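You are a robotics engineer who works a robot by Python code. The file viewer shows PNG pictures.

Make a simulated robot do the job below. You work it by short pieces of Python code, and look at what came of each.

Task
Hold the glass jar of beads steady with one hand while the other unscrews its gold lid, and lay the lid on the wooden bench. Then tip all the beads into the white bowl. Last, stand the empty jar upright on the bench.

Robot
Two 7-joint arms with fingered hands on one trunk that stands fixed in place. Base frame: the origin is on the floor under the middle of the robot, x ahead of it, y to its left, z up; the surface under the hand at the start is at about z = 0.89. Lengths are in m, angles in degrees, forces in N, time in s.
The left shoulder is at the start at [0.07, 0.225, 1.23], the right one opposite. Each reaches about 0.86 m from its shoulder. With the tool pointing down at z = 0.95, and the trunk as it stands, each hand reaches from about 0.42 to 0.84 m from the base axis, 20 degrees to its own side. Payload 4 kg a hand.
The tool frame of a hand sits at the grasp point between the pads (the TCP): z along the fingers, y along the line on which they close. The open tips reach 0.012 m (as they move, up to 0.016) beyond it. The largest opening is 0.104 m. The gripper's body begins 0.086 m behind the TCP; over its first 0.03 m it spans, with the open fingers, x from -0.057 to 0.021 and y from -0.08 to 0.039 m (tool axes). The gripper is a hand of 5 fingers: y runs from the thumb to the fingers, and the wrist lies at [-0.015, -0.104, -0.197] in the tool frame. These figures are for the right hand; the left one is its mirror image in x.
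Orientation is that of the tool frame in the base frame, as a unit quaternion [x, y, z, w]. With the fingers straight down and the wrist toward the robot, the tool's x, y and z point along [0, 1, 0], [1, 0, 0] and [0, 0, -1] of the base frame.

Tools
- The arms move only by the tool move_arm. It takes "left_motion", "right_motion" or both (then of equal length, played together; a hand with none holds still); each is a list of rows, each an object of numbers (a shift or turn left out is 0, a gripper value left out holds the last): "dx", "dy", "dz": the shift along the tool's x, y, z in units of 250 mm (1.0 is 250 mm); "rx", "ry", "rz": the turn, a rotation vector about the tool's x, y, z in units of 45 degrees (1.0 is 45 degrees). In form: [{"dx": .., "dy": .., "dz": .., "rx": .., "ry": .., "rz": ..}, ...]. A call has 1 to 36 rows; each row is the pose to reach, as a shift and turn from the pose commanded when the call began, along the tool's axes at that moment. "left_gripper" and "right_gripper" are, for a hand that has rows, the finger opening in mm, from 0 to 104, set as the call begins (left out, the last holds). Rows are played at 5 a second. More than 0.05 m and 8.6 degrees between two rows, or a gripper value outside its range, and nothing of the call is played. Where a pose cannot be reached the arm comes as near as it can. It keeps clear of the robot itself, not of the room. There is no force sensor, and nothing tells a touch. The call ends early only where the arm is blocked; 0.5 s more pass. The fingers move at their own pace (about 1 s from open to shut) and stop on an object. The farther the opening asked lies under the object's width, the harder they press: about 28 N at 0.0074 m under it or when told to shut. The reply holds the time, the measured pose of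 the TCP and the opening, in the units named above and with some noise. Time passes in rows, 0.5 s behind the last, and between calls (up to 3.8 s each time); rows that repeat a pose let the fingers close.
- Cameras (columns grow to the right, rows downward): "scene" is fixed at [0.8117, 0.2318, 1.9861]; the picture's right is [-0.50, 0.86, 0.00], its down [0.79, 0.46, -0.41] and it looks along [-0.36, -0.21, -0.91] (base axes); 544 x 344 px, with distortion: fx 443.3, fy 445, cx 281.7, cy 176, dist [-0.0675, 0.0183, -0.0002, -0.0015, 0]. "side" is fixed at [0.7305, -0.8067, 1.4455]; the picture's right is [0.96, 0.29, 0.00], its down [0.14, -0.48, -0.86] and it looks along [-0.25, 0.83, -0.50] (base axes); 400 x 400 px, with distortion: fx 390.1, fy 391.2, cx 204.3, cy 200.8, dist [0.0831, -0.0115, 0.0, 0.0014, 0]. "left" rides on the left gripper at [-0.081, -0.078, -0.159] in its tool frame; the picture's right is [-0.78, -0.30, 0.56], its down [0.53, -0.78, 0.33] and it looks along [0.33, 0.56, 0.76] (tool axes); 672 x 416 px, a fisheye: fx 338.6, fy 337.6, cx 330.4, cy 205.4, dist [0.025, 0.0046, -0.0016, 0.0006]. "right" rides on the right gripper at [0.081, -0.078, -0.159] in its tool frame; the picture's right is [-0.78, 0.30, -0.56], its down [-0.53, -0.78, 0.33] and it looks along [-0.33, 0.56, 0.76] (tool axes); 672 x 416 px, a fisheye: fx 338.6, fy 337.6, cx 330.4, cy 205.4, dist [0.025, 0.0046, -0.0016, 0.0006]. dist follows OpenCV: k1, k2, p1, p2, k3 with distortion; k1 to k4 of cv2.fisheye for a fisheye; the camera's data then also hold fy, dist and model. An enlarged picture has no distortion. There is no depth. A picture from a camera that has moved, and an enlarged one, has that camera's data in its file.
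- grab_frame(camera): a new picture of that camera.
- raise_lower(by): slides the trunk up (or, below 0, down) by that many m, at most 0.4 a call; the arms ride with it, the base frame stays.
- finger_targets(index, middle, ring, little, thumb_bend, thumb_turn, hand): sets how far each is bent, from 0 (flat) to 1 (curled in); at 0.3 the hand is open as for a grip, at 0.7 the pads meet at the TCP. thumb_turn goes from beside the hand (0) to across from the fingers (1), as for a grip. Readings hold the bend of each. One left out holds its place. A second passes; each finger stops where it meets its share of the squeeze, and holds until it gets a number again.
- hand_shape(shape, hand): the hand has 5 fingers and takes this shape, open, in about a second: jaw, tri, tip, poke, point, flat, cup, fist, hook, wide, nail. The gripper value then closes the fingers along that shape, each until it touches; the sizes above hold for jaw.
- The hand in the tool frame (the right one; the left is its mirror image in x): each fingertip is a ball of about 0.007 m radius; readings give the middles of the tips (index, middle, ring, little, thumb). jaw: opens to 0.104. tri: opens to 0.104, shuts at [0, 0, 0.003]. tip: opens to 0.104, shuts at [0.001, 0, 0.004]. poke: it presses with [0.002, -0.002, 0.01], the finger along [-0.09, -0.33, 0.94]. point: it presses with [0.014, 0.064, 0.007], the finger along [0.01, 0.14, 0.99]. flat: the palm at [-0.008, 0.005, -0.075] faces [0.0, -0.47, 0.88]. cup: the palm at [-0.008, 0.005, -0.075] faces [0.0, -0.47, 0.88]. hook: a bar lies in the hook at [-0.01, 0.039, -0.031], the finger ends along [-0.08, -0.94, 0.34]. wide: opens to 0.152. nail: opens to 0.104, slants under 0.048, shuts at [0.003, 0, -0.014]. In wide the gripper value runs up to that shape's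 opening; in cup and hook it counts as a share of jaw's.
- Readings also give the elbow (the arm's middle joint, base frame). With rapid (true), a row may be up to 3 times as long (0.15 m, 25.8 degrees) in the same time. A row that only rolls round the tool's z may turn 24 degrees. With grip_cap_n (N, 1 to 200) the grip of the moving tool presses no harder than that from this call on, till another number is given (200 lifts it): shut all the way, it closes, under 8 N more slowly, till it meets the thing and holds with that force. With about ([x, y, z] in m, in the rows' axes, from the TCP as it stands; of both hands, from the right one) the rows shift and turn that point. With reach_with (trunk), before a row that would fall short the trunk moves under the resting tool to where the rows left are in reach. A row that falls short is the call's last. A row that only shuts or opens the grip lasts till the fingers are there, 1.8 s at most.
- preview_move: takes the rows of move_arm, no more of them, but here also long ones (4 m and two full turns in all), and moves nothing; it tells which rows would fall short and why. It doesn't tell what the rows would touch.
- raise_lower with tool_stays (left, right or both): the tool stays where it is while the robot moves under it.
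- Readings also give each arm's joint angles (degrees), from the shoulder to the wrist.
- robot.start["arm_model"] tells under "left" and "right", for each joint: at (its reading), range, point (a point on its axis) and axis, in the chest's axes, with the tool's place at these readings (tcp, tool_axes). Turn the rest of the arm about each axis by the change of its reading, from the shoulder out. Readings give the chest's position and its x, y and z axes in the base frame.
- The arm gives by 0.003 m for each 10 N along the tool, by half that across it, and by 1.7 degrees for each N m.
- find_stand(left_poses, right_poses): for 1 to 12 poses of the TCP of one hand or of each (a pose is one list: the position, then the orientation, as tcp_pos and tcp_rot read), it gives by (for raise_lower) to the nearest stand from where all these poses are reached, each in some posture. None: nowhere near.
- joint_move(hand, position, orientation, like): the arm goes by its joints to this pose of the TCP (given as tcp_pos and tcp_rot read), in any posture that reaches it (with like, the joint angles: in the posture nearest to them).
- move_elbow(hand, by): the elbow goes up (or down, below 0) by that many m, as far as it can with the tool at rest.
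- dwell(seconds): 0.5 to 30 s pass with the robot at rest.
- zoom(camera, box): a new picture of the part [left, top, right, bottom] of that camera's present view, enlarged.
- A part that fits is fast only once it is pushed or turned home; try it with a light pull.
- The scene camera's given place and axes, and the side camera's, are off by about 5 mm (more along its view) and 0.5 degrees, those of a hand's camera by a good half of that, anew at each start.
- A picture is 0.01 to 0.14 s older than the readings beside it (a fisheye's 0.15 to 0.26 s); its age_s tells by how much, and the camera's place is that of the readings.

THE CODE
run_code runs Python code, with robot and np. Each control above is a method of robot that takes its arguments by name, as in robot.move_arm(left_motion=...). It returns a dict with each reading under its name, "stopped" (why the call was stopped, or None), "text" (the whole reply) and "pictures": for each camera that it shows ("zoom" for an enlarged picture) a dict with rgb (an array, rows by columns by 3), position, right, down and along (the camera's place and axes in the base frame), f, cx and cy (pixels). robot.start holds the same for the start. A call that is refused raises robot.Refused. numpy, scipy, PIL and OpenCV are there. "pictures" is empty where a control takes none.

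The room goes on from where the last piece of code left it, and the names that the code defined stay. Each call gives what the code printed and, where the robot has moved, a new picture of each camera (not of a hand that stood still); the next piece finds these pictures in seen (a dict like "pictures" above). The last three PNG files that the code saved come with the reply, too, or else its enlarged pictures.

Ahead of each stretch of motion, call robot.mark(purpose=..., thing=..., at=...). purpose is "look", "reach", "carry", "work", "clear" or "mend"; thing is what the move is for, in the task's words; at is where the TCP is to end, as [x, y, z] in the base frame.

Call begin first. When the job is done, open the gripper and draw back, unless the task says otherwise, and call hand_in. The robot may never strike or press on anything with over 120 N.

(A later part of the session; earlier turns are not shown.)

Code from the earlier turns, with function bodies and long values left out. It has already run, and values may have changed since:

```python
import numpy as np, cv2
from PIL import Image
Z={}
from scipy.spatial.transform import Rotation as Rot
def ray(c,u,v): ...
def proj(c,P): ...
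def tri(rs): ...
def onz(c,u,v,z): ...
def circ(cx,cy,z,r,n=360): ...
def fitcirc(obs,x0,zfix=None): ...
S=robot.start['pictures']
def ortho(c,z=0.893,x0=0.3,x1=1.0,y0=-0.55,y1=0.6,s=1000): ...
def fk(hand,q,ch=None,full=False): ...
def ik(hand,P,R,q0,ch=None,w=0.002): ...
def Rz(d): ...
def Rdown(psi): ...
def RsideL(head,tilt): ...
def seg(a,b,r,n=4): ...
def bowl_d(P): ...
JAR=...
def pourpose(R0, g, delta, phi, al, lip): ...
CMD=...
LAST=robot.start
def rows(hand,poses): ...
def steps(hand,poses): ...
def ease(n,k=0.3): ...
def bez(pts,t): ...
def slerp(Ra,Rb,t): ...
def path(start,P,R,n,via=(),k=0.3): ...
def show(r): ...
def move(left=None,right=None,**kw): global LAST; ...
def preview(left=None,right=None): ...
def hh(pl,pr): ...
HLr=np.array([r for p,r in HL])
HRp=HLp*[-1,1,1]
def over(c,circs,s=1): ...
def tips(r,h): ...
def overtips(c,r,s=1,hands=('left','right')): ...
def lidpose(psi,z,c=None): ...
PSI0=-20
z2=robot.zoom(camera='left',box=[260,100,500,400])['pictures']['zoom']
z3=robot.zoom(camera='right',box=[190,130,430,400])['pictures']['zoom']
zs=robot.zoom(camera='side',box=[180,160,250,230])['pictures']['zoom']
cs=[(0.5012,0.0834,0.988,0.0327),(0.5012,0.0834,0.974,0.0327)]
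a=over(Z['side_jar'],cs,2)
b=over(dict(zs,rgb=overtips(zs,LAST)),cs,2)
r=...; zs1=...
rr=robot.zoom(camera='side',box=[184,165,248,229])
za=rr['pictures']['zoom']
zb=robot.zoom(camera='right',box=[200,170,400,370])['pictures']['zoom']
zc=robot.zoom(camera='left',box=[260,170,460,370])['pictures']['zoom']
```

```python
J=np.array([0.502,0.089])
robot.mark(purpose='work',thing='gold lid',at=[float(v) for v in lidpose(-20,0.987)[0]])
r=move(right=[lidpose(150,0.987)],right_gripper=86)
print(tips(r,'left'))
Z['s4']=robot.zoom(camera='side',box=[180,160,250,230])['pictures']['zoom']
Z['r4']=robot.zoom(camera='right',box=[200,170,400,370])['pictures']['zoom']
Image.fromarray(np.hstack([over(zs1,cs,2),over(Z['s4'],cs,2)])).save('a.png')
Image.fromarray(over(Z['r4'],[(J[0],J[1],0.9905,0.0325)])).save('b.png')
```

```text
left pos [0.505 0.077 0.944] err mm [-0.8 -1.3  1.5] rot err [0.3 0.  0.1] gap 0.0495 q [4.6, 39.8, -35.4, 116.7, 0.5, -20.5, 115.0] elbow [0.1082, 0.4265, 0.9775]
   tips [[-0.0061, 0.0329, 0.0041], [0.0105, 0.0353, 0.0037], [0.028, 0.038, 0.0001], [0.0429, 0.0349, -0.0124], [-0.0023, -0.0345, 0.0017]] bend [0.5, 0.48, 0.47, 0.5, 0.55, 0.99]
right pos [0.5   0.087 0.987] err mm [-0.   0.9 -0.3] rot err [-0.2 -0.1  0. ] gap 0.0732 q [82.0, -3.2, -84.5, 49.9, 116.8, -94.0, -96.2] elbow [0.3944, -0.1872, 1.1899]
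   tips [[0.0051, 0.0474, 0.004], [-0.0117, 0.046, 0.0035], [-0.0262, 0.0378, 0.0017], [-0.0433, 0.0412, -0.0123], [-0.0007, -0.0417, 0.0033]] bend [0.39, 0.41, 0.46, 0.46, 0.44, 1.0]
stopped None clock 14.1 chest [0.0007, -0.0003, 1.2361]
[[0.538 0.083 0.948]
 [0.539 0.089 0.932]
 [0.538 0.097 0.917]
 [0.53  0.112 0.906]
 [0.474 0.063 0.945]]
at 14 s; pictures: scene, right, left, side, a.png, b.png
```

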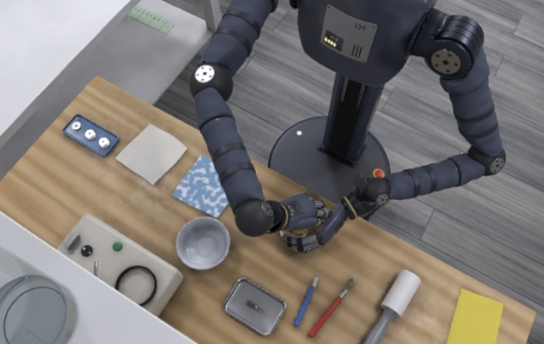

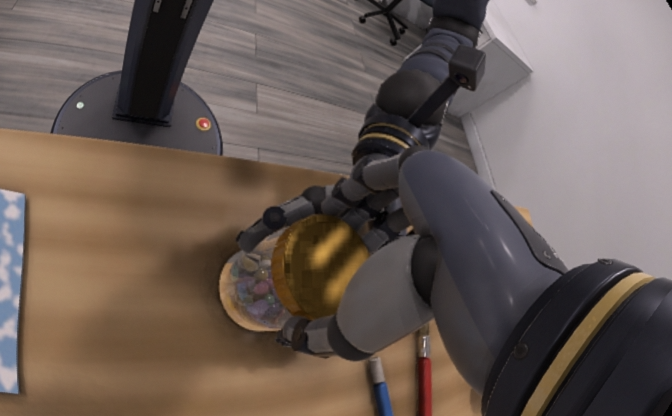

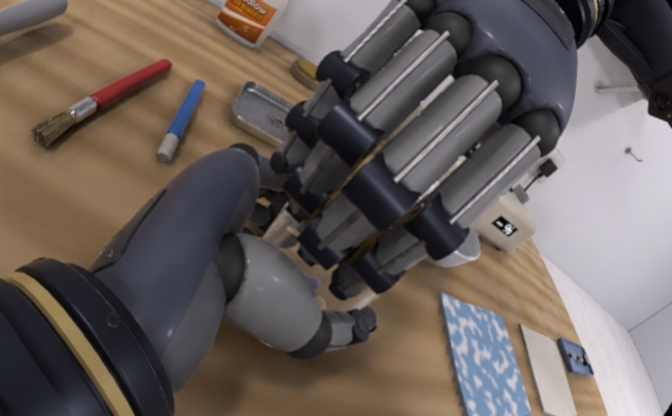

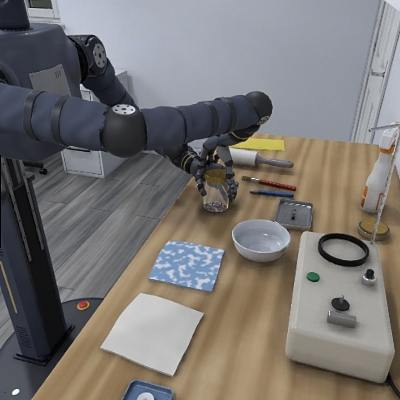

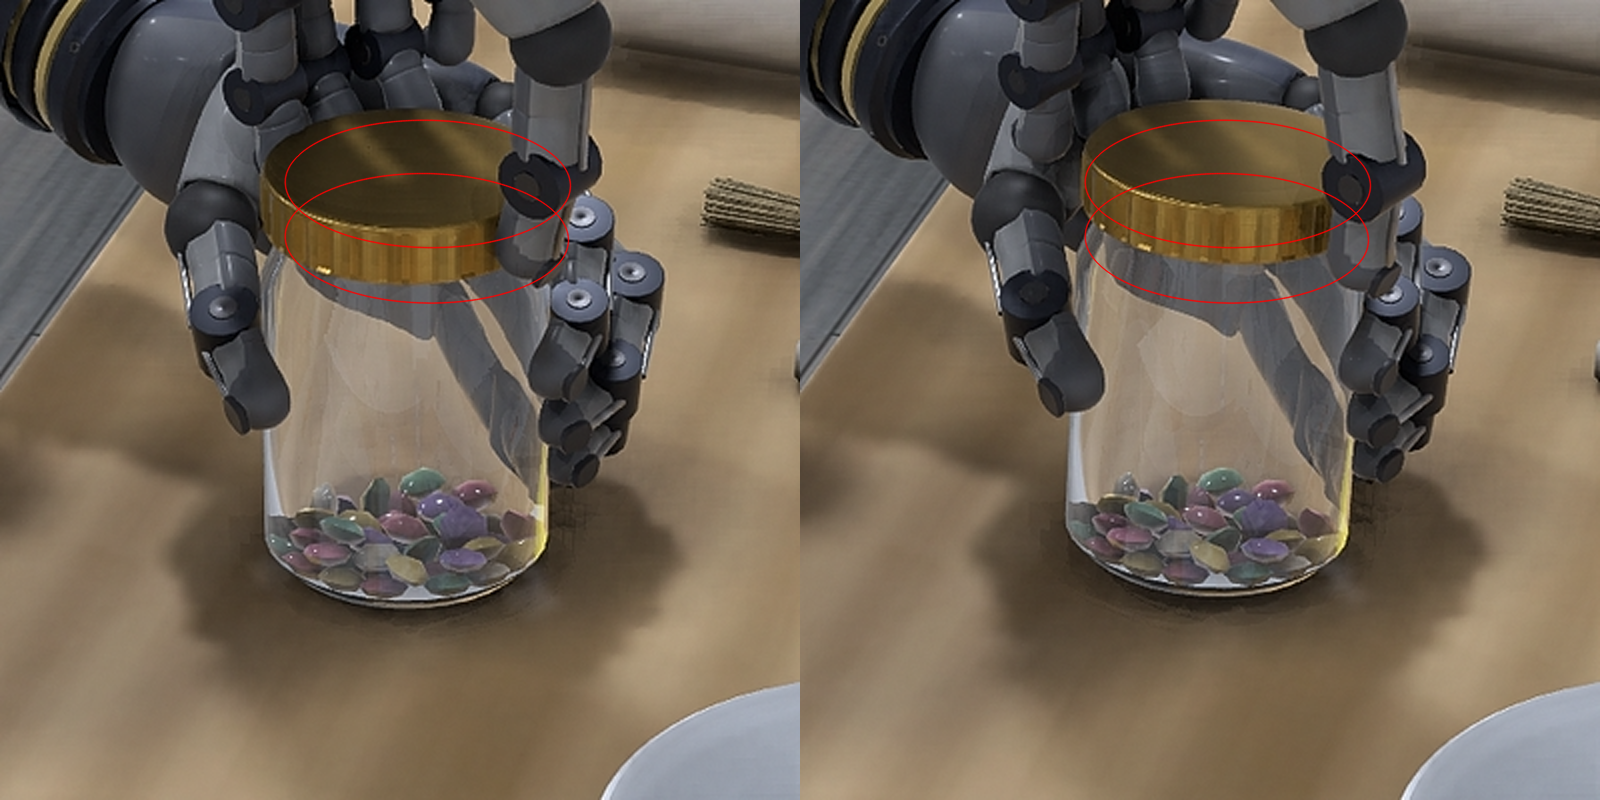

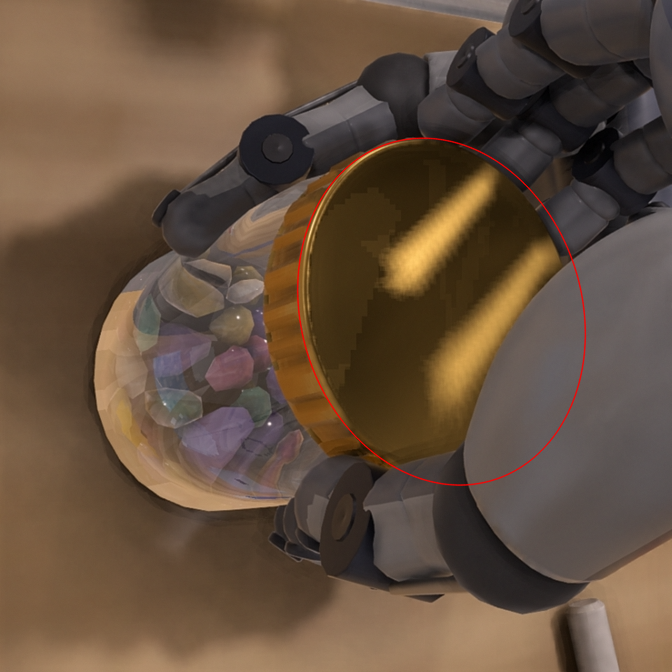

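```python
Z['s5']=robot.zoom(camera='side',box=[180,160,250,230])['pictures']['zoom']
Z['r5']=robot.zoom(camera='right',box=[200,170,400,370])['pictures']['zoom']
Z['l5']=robot.zoom(camera='left',box=[260,170,460,370])['pictures']['zoom']
Z['c5']=robot.zoom(camera='scene',box=[260,195,330,255])['pictures']['zoom']
Image.fromarray(np.hstack([cv2.resize(Z['side_jar']['rgb'],None,fx=2,fy=2,interpolation=cv2.INTER_CUBIC),cv2.resize(Z['s5']['rgb'],None,fx=2,fy=2,interpolation=cv2.INTER_CUBIC)])).save('a.png')
Image.fromarray(np.hstack([Z['r5']['rgb'],Z['l5']['rgb']])).save('b.png')
Image.fromarray(np.hstack([Z['scene_jar']['rgb'],Z['c5']['rgb']])).save('c.png')
print(Z['l5']['position']*1000,Z['r5']['position']*1000)
```

```text
[ 387.9  171.3 1064.7] [ 528.4  -23.1 1146.8]
at 14 s; pictures: a.png, b.png, c.png
```

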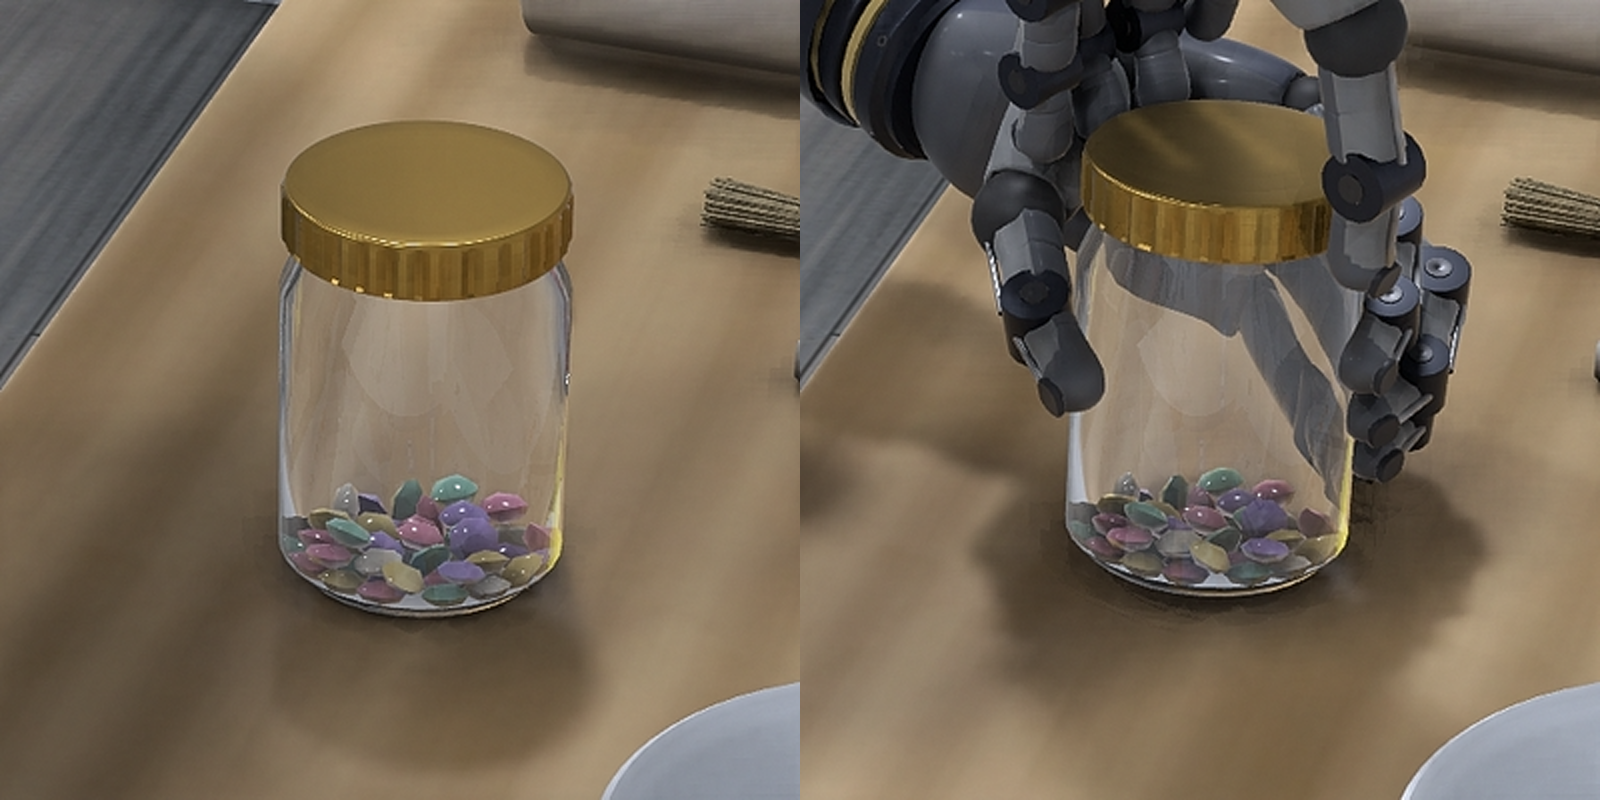

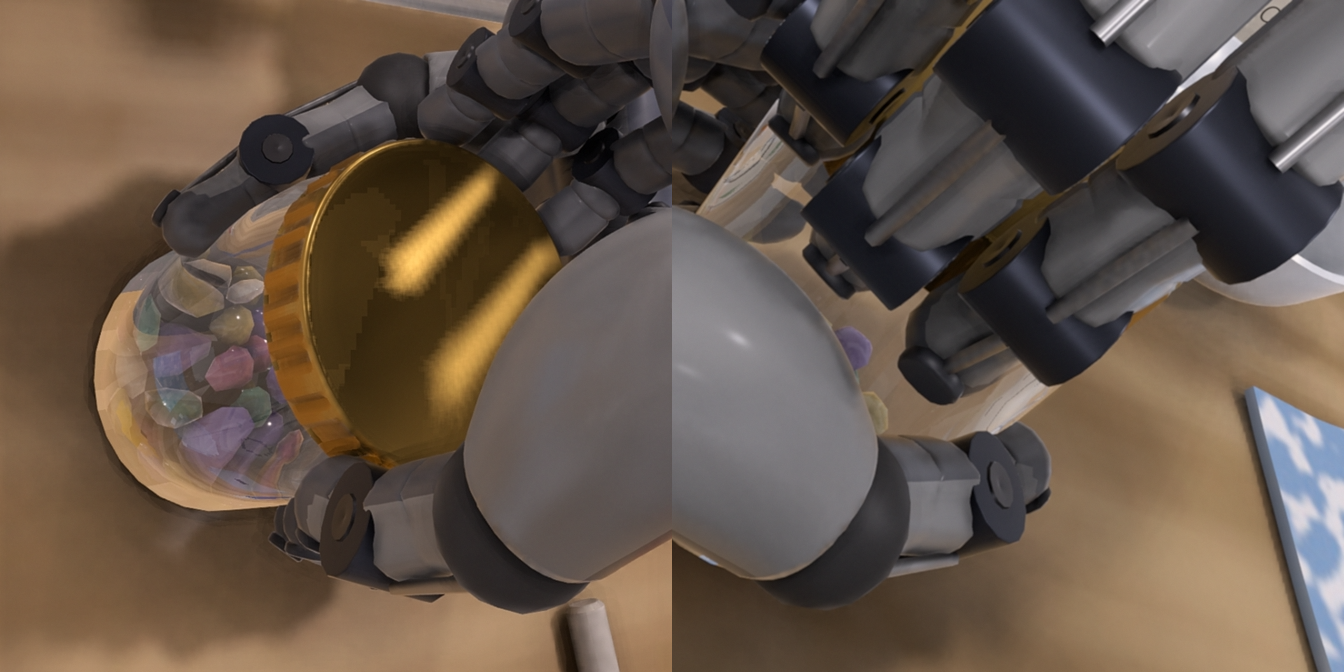

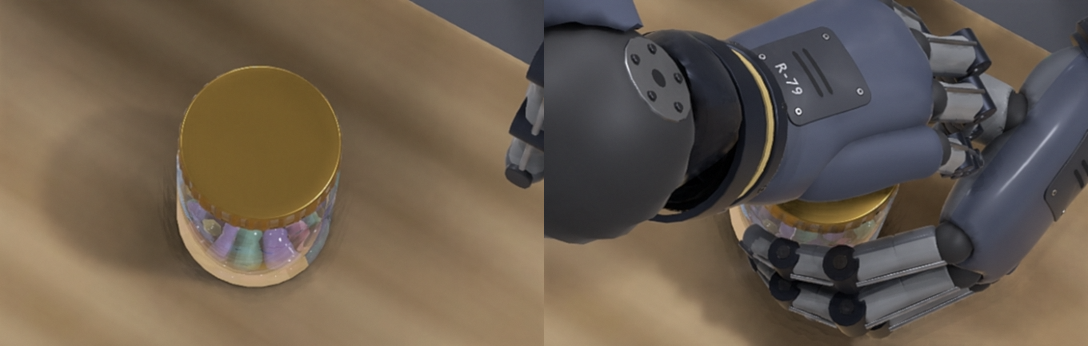

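```python
J0=J.copy();J=np.array([0.503,0.091])
T=[]
for t in ease(24,0.15):
    T.append(lidpose(150-170*t,0.987+0.002*min(1,t*4)+0.004*np.sin(np.pi*t),J0+(J-J0)*min(1,t*4)))
print(steps('right',T))
r=move(right=T,right_gripper=88)
print(tips(r,'left'));print(tips(r,'right'))
Z['s6']=robot.zoom(camera='side',box=[180,160,250,230])['pictures']['zoom']
Z['r6']=robot.zoom(camera='right',box=[200,170,400,370])['pictures']['zoom']
Z['l6']=robot.zoom(camera='left',box=[260,140,460,340])['pictures']['zoom']
up=lambda c,s=2:cv2.resize(c['rgb'],None,fx=s,fy=s,interpolation=cv2.INTER_CUBIC)
Image.fromarray(np.hstack([up(Z['s6']),up(Z['s5'])])).save('a.png')
Image.fromarray(np.hstack([Z['r6']['rgb'],Z['l6']['rgb']])).save('b.png')
```

```text
(np.float64(0.0012), np.float64(8.3))
left pos [0.506 0.079 0.943] err mm [-0.6  0.4  1.4] rot err [0.3 0.1 0.2] gap 0.05 q [4.7, 39.9, -35.2, 116.8, 1.1, -20.6, 114.7] elbow [0.1082, 0.4281, 0.9748]
   tips [[-0.0061, 0.0329, 0.0041], [0.0105, 0.0353, 0.0037], [0.0273, 0.038, -0.0002], [0.0417, 0.0361, -0.0122], [-0.0001, -0.0334, 0.0019]] bend [0.5, 0.48, 0.47, 0.5, 0.55, 1.0]
right pos [0.504 0.095 0.99 ] err mm [0.3 1.6 1. ] rot err [ 0.1 -0.2 -0.2] gap 0.0867 q [86.5, -2.1, -94.7, 91.0, 52.2, -100.2, 111.8] elbow [0.3978, -0.1947, 1.2133]
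   tips [[0.0058, 0.0513, 0.0039], [-0.0111, 0.0512, 0.0038], [-0.0275, 0.0513, 0.0], [-0.0433, 0.0513, -0.0159], [0.0007, -0.0524, 0.003]] bend [0.36, 0.36, 0.36, 0.36, 0.38, 0.98]
stopped None clock 19.7 chest [0.0004, 0.0011, 1.2339]
[[0.538 0.085 0.948]
 [0.539 0.09  0.932]
 [0.539 0.099 0.917]
 [0.531 0.113 0.907]
 [0.475 0.065 0.943]]
[[0.554 0.083 0.986]
 [0.549 0.067 0.986]
 [0.543 0.052 0.99 ]
 [0.537 0.037 1.006]
 [0.455 0.114 0.987]]
at 20 s; pictures: scene, right, side, a.png, b.png
```

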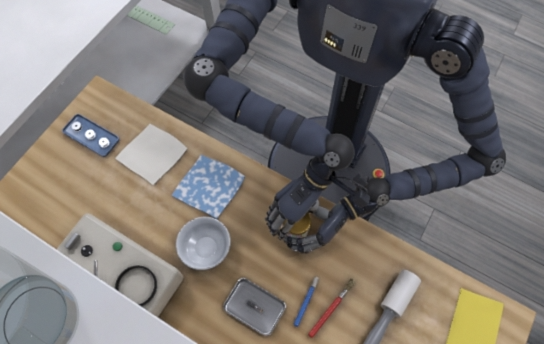

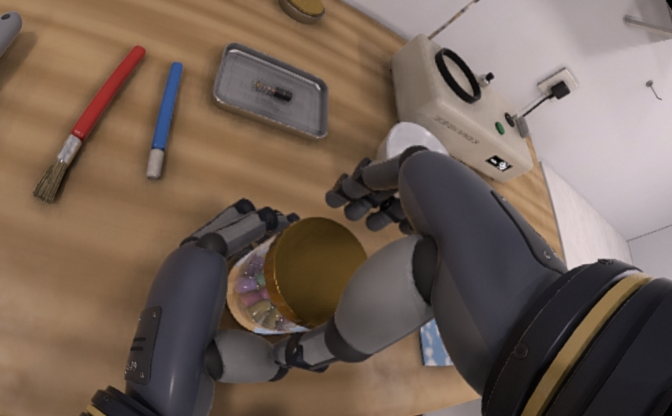

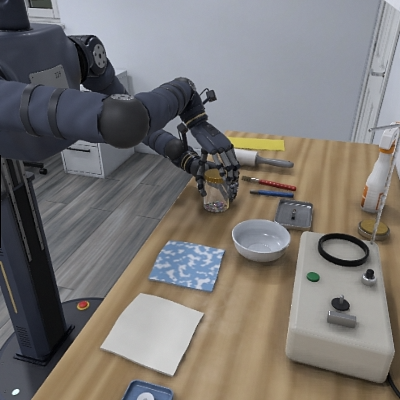

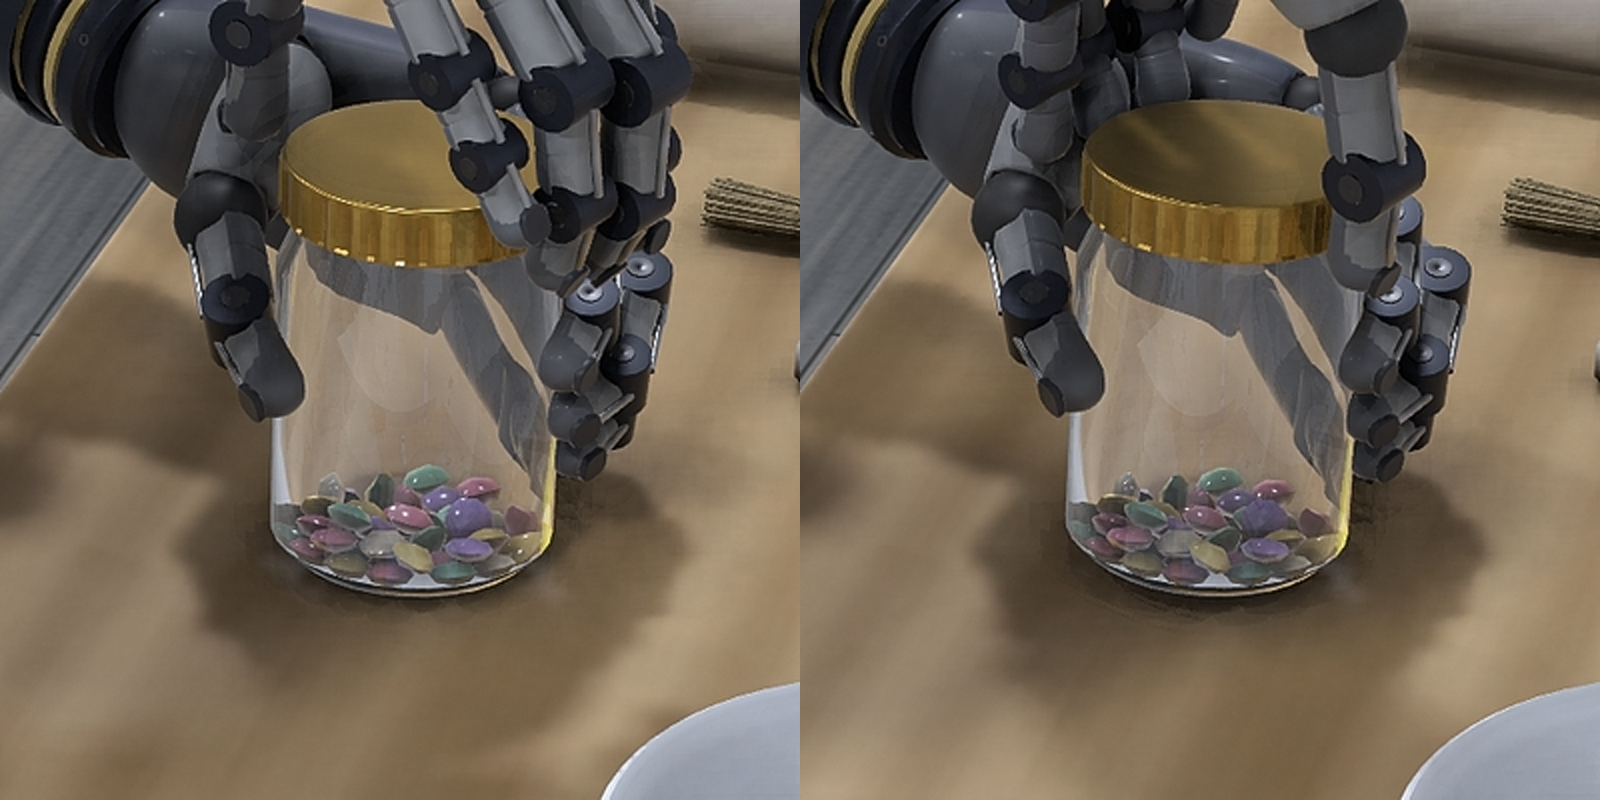

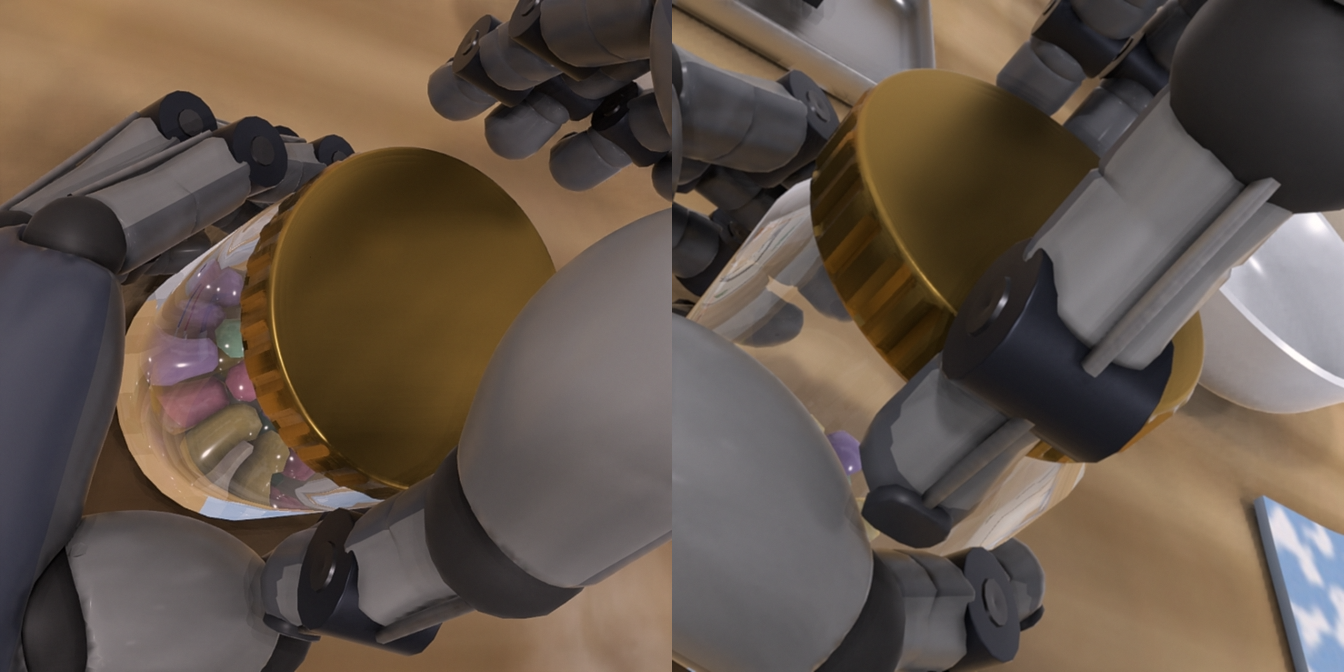

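```python
piv=np.array([0.502,0.115,0.890])
def rotabout(pose,piv,rv):
    M=Rot.from_rotvec(np.radians(rv)).as_matrix();return piv+M@(pose[0]-piv),M@pose[1]
J0=np.array([0.503,0.092]);J=np.array([0.503,0.0875])
Ls=[rotabout(CMD['left'],piv,np.array([3.0,-0.3,0])*t) for t in (0.5,1,1,1)]
Rs=[lidpose(-20,0.989+(0.9872-0.989)*t,J0+(J-J0)*t) for t in (0.5,1,1,1)]
robot.mark(purpose='work',thing='gold lid',at=[float(v) for v in lidpose(150,0.990)[0]])
r=move(Ls,Rs,right_gripper=0)
Z['s7']=robot.zoom(camera='side',box=[180,160,250,230])['pictures']['zoom']
print(tips(r,'right'))
if 0.048<r['right_finger_gap']<0.07:
    T=[lidpose(-20+170*t,0.9872+0.003*t) for t in ease(25,0.16)]
    r=move(right=T)
    print(tips(r,'right'))
    Z['s8']=robot.zoom(camera='side',box=[180,160,250,230])['pictures']['zoom']
    Image.fromarray(np.hstack([over(Z['s7'],cs,2),over(Z['s8'],cs,2)])).save('a.png')
```

```text
left pos [0.506 0.075 0.941] err mm [-0.3 -0.4  1.4] rot err [ 0.1 -0.2  0.1] gap 0.05 q [5.5, 39.8, -36.1, 117.4, 0.2, -23.0, 113.1] elbow [0.1132, 0.4247, 0.9762]
   tips [[-0.0061, 0.0329, 0.0041], [0.0105, 0.0353, 0.0037], [0.0273, 0.038, -0.0002], [0.0417, 0.0361, -0.0122], [-0.0001, -0.0334, 0.0019]] bend [0.5, 0.48, 0.47, 0.5, 0.55, 1.0]
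right pos [0.505 0.091 0.988] err mm [0.8 1.1 0.5] rot err [ 0.1 -0.2 -0.2] gap 0.0609 q [86.3, -1.5, -94.8, 91.5, 52.0, -100.1, 111.9] elbow [0.3975, -0.1965, 1.2116]
   tips [[0.0061, 0.0368, 0.0039], [-0.0106, 0.0348, 0.0042], [-0.0267, 0.0358, -0.0001], [-0.0418, 0.035, -0.0118], [0.0, -0.0412, 0.0027]] bend [0.48, 0.47, 0.48, 0.5, 0.46, 0.99]
stopped None clock 20.9 chest [0.0001, 0.001, 1.234]
[[0.541 0.084 0.984]
 [0.534 0.069 0.984]
 [0.529 0.054 0.988]
 [0.523 0.04  0.999]
 [0.466 0.106 0.985]]
left pos [0.506 0.076 0.94 ] err mm [-0.1  0.4  0.2] rot err [ 0.1 -0.3  0. ] gap 0.0504 q [5.8, 40.1, -36.6, 117.0, -0.6, -22.5, 114.1] elbow [0.1117, 0.429, 0.9791]
   tips [[-0.0061, 0.0329, 0.0041], [0.0105, 0.0353, 0.0037], [0.0273, 0.038, -0.0002], [0.0417, 0.0361, -0.0122], [-0.0001, -0.0334, 0.0019]] bend [0.5, 0.48, 0.47, 0.5, 0.55, 1.0]
right pos [0.502 0.086 0.99 ] err mm [ 0.9  1.3 -0.5] rot err [ 0.2  0.1 -0.3] gap 0.0504 q [81.9, -2.7, -84.0, 50.3, 116.7, -93.9, -96.0] elbow [0.3934, -0.1895, 1.1914]
   tips [[0.0056, 0.0348, 0.0039], [-0.0106, 0.0348, 0.0042], [-0.0276, 0.0291, 0.0005], [-0.0431, 0.0292, -0.0129], [0.0001, -0.0368, 0.0031]] bend [0.48, 0.47, 0.53, 0.54, 0.55, 1.0]
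stopped None clock 26.4 chest [0.0001, -0.0006, 1.2363]
[[0.47  0.099 0.986]
 [0.478 0.113 0.986]
 [0.491 0.125 0.989]
 [0.499 0.138 1.003]
 [0.534 0.068 0.986]]
at 26 s; pictures: scene, right, side, a.png
```

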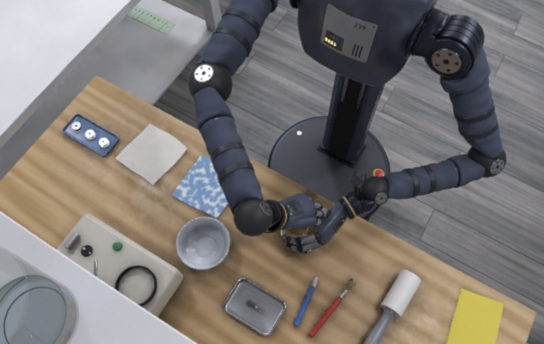

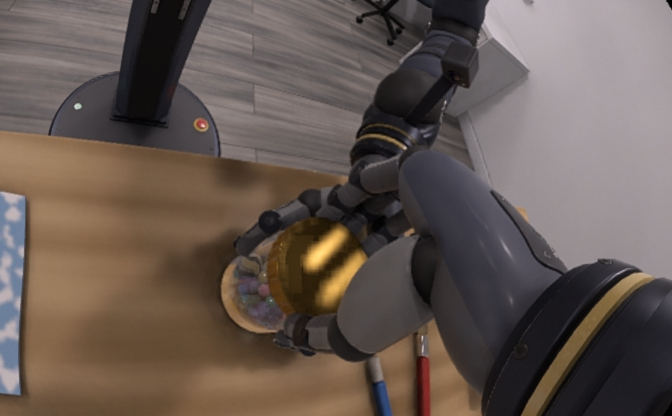

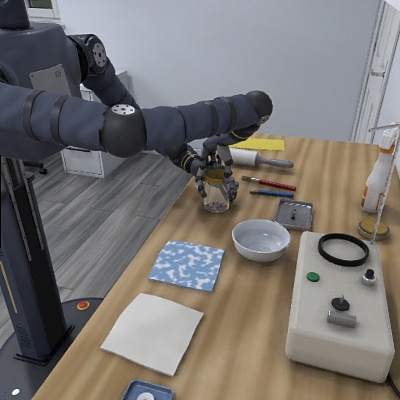

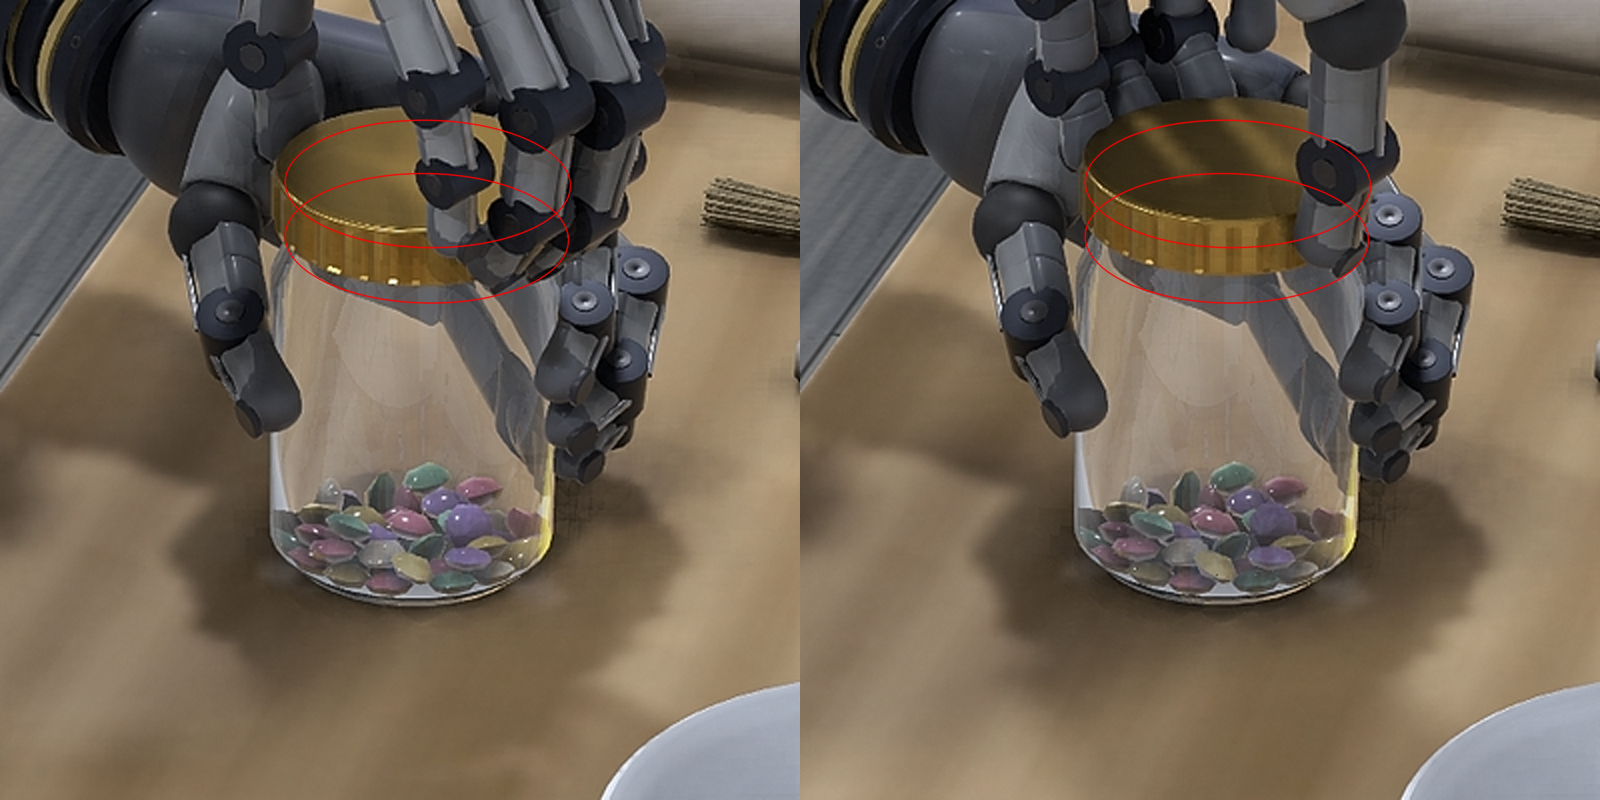

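```python
robot.mark(purpose='work',thing='gold lid',at=[float(v) for v in lidpose(150,0.9952)[0]])
r=move(right=[lidpose(151,0.9927),lidpose(152,0.9952)])
Z['s9']=robot.zoom(camera='side',box=[180,160,250,230])['pictures']['zoom']
Image.fromarray(np.hstack([over(Z['s8'],cs,2),over(Z['s9'],cs,2)])).save('a.png')
```

```text
left pos [0.506 0.076 0.94 ] err mm [-0.3  0.3  0.1] rot err [ 0.1 -0.2  0.3] gap 0.0504 q [5.7, 40.1, -36.6, 117.0, -0.7, -22.6, 114.1] elbow [0.1117, 0.429, 0.9791]
   tips [[-0.0061, 0.0329, 0.0041], [0.0105, 0.0353, 0.0037], [0.0273, 0.038, -0.0002], [0.0417, 0.0361, -0.0122], [-0.0001, -0.0334, 0.0019]] bend [0.5, 0.48, 0.47, 0.5, 0.55, 1.0]
right pos [0.501 0.085 0.996] err mm [-0.4  0.3  0.3] rot err [ 0.1 -0.1 -0.2] gap 0.0504 q [82.6, -3.6, -83.9, 49.3, 116.6, -95.6, -97.5] elbow [0.3972, -0.1835, 1.1956]
   tips [[0.0056, 0.0348, 0.0039], [-0.0106, 0.0348, 0.0042], [-0.0276, 0.0291, 0.0005], [-0.0431, 0.0292, -0.0129], [0.0001, -0.0368, 0.0031]] bend [0.48, 0.48, 0.53, 0.54, 0.55, 1.0]
stopped None clock 27.1 chest [0.0002, -0.0006, 1.2363]
at 27 s; pictures: scene, right, side, a.png
```

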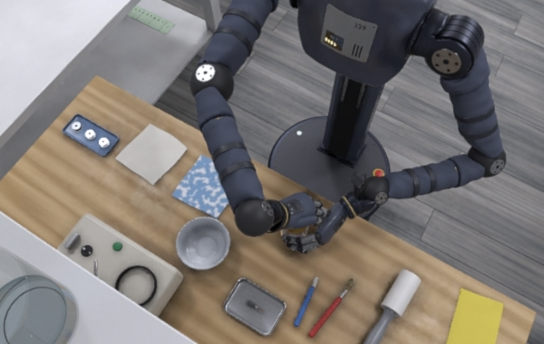

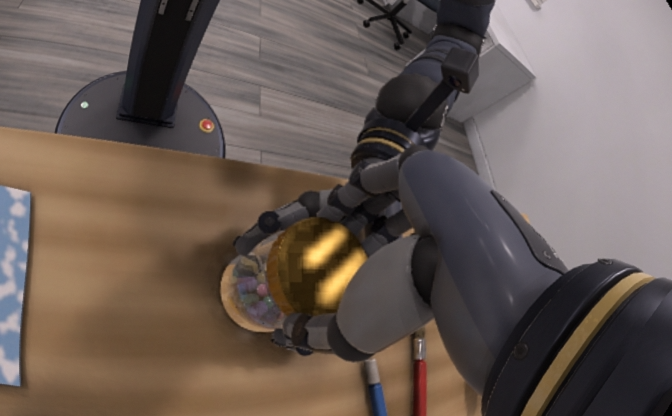

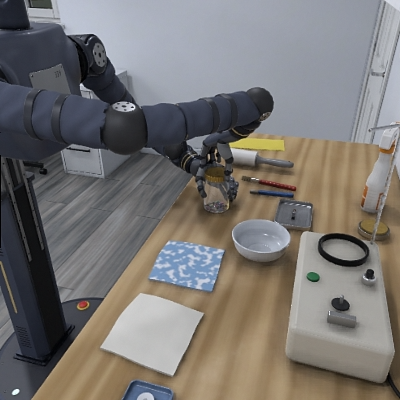

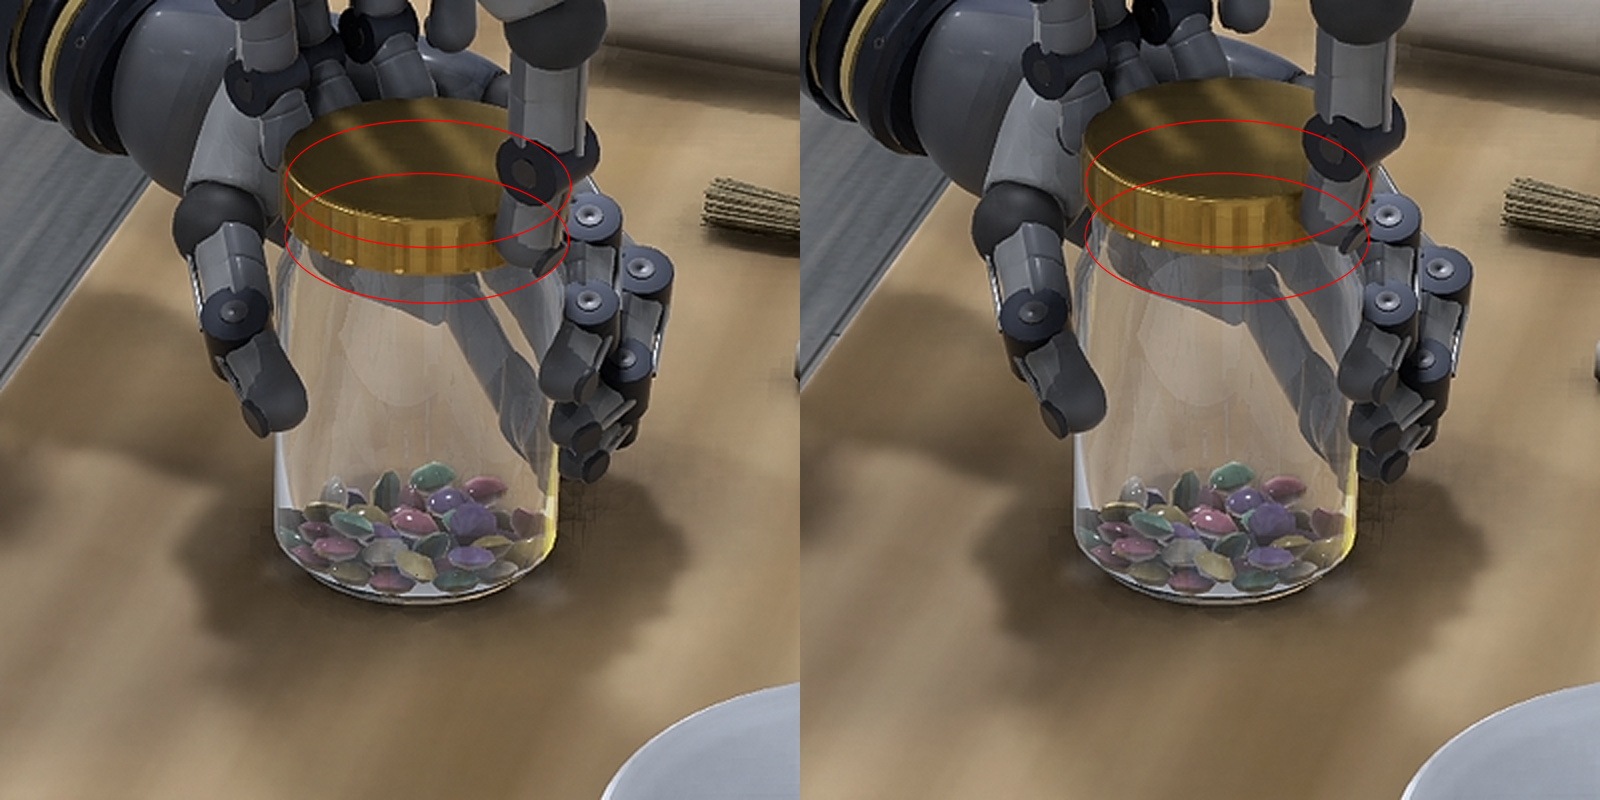

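```python
LP=np.array([0.48,-0.038])
P,R=lidpose(55,0.906,LP)
T=path(CMD['right'],P,R,17,via=[CMD['right'][0]+[0,0,0.07],np.r_[P[:2],1.08]],k=0.28)
T+=[lidpose(55,0.9025,LP),lidpose(55,0.9012,LP)]
Jn=np.r_[0.5035,0.087,0.890]+JAR
def jarclear(p):
    A=p[0]+HRp@p[1].T;return round(float((np.linalg.norm(A[:,None]-Jn[None],axis=2)-HRr[:,None]).min()),3)
HRr=HLr
print(steps('right',T));print([float(hh(CMD['left'],p)[0]) for p in T]);print([jarclear(p) for p in T])
pv=robot.preview_move(right_motion=rows('right',T))['text'];print(pv)
if 'every row' in pv and steps('right',T)[1]<8.6:
    robot.mark(purpose='carry',thing='gold lid',at=[float(v) for v in T[-1][0]])
    r=move(right=T)
    uv=proj(S['side'],[LP[0],LP[1],0.9])[0]
    Z['s10']=robot.zoom(camera='side',box=[int(uv[0]-36),int(uv[1]-42),int(uv[0]+36),int(uv[1]+30)])['pictures']['zoom']
    Z['r10']=robot.zoom(camera='right',box=[200,170,400,370])['pictures']['zoom']
    Image.fromarray(up(Z['s10'])).save('a.png');Image.fromarray(Z['r10']['rgb']).save('b.png')
```

```text
(np.float64(0.027), np.float64(7.9))
[0.017, 0.02, 0.027, 0.035, 0.047, 0.054, 0.063, 0.07, 0.07, 0.067, 0.059, 0.046, 0.037, 0.035, 0.034, 0.034, 0.034, 0.035, 0.035]
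[0.003, 0.006, 0.013, 0.022, 0.031, 0.04, 0.044, 0.044, 0.039, 0.032, 0.028, 0.029, 0.023, 0.024, 0.025, 0.027, 0.027, 0.028, 0.028]
every row is in reach
right fingertips at the last pose, as now bent (base frame): [[0.493, -0.004, 0.898], [0.507, -0.013, 0.898], [0.516, -0.028, 0.902], [0.53, -0.036, 0.914], [0.456, -0.066, 0.899]]
left pos [0.507 0.076 0.94 ] err mm [0.7 0.3 0.1] rot err [ 0.2 -0.3  0.2] gap 0.051 q [6.0, 40.4, -36.6, 117.8, -0.4, -23.4, 114.2] elbow [0.1152, 0.4302, 0.9784]
   tips [[-0.0061, 0.0329, 0.0041], [0.0101, 0.0349, 0.0041], [0.0273, 0.038, -0.0002], [0.0417, 0.0361, -0.0122], [0.0004, -0.0346, 0.003]] bend [0.5, 0.48, 0.47, 0.5, 0.54, 1.0]
right pos [ 0.476 -0.035  0.902] err mm [-1.3  1.7  1.1] rot err [ 0.2  0.2 -0.2] gap 0.0506 q [77.7, 38.8, -99.4, 111.2, 57.4, -43.7, 28.8] elbow [0.3327, -0.4167, 1.1702]
   tips [[0.0056, 0.0348, 0.0039], [-0.0106, 0.0348, 0.0042], [-0.0275, 0.0298, -0.0002], [-0.0431, 0.0292, -0.0129], [-0.0012, -0.0372, 0.0029]] bend [0.49, 0.48, 0.53, 0.54, 0.55, 1.0]
stopped None clock 31.2 chest [-0.0003, 0.0003, 1.231]
at 31 s; pictures: scene, right, side, a.png, b.png
```

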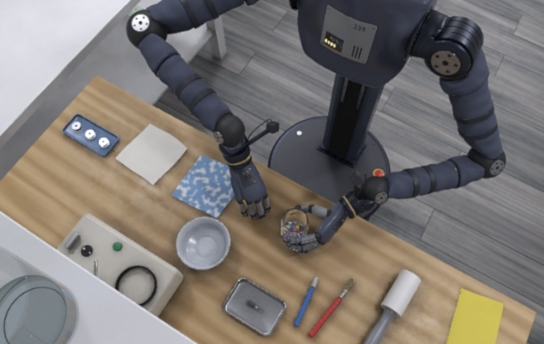

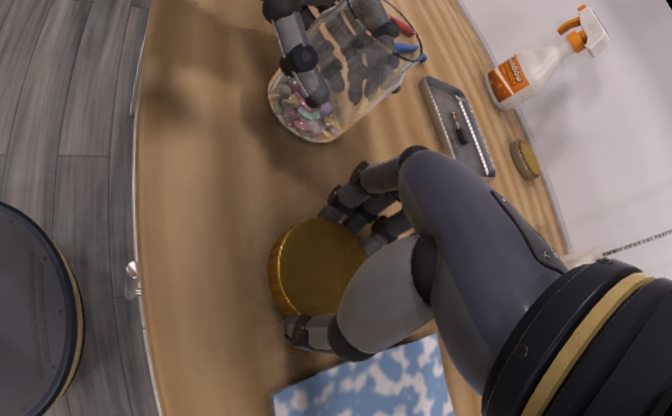

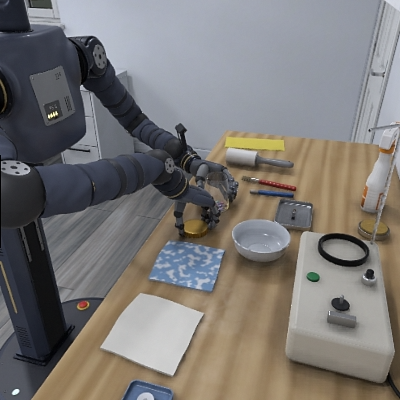

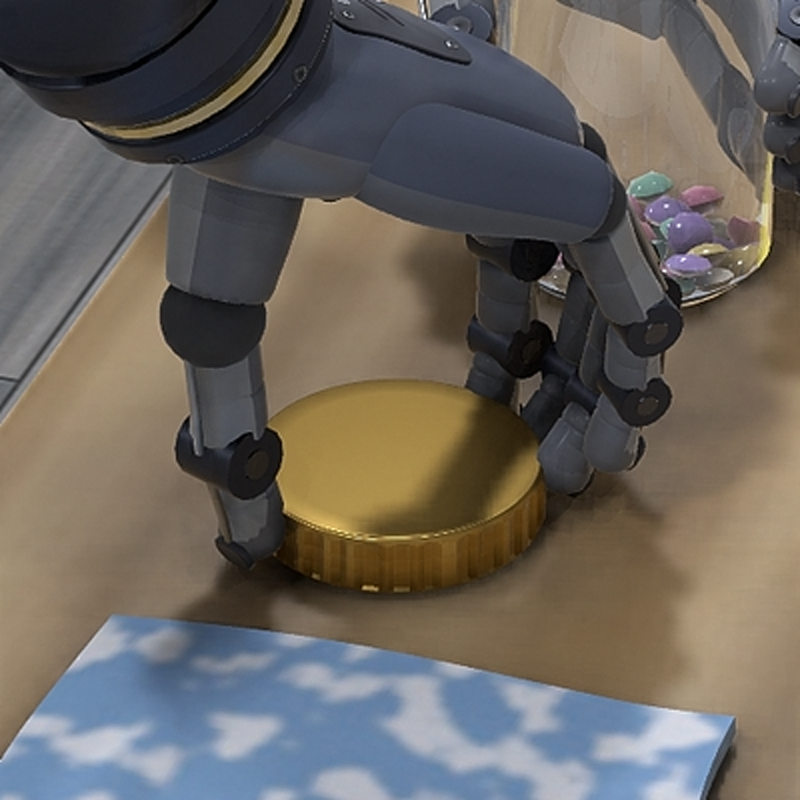

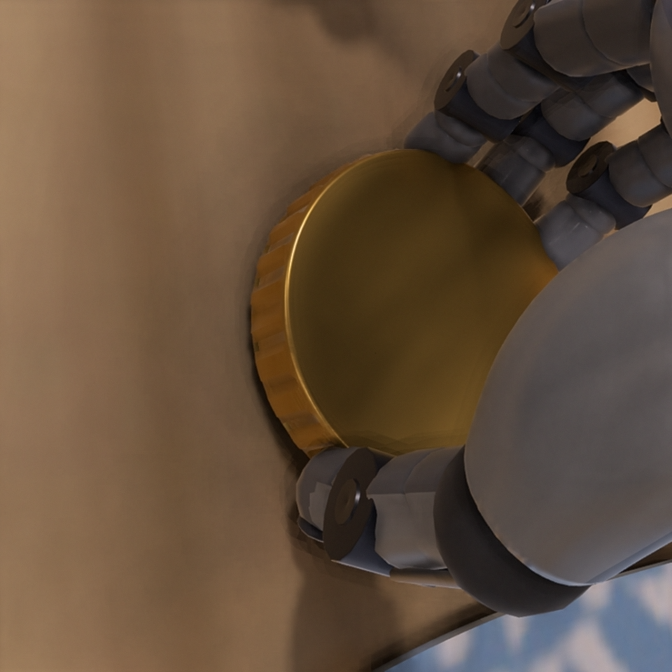

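```python
Z['l11']=robot.zoom(camera='left',box=[270,140,470,340])['pictures']['zoom']
Z['c11']=robot.zoom(camera='scene',box=[260,195,330,255])['pictures']['zoom']
Z['r11']=robot.zoom(camera='right',box=[255,0,435,160])['pictures']['zoom']
cs2=[(0.5035,0.087,0.987,0.030),(0.5035,0.087,0.896,0.034)]
Image.fromarray(over(Z['l11'],cs2)).save('a.png');Image.fromarray(over(Z['c11'],cs2,2)).save('b.png');Image.fromarray(over(Z['r11'],cs2)).save('c.png')
```

```text
at 31 s; pictures: a.png, b.png, c.png
```

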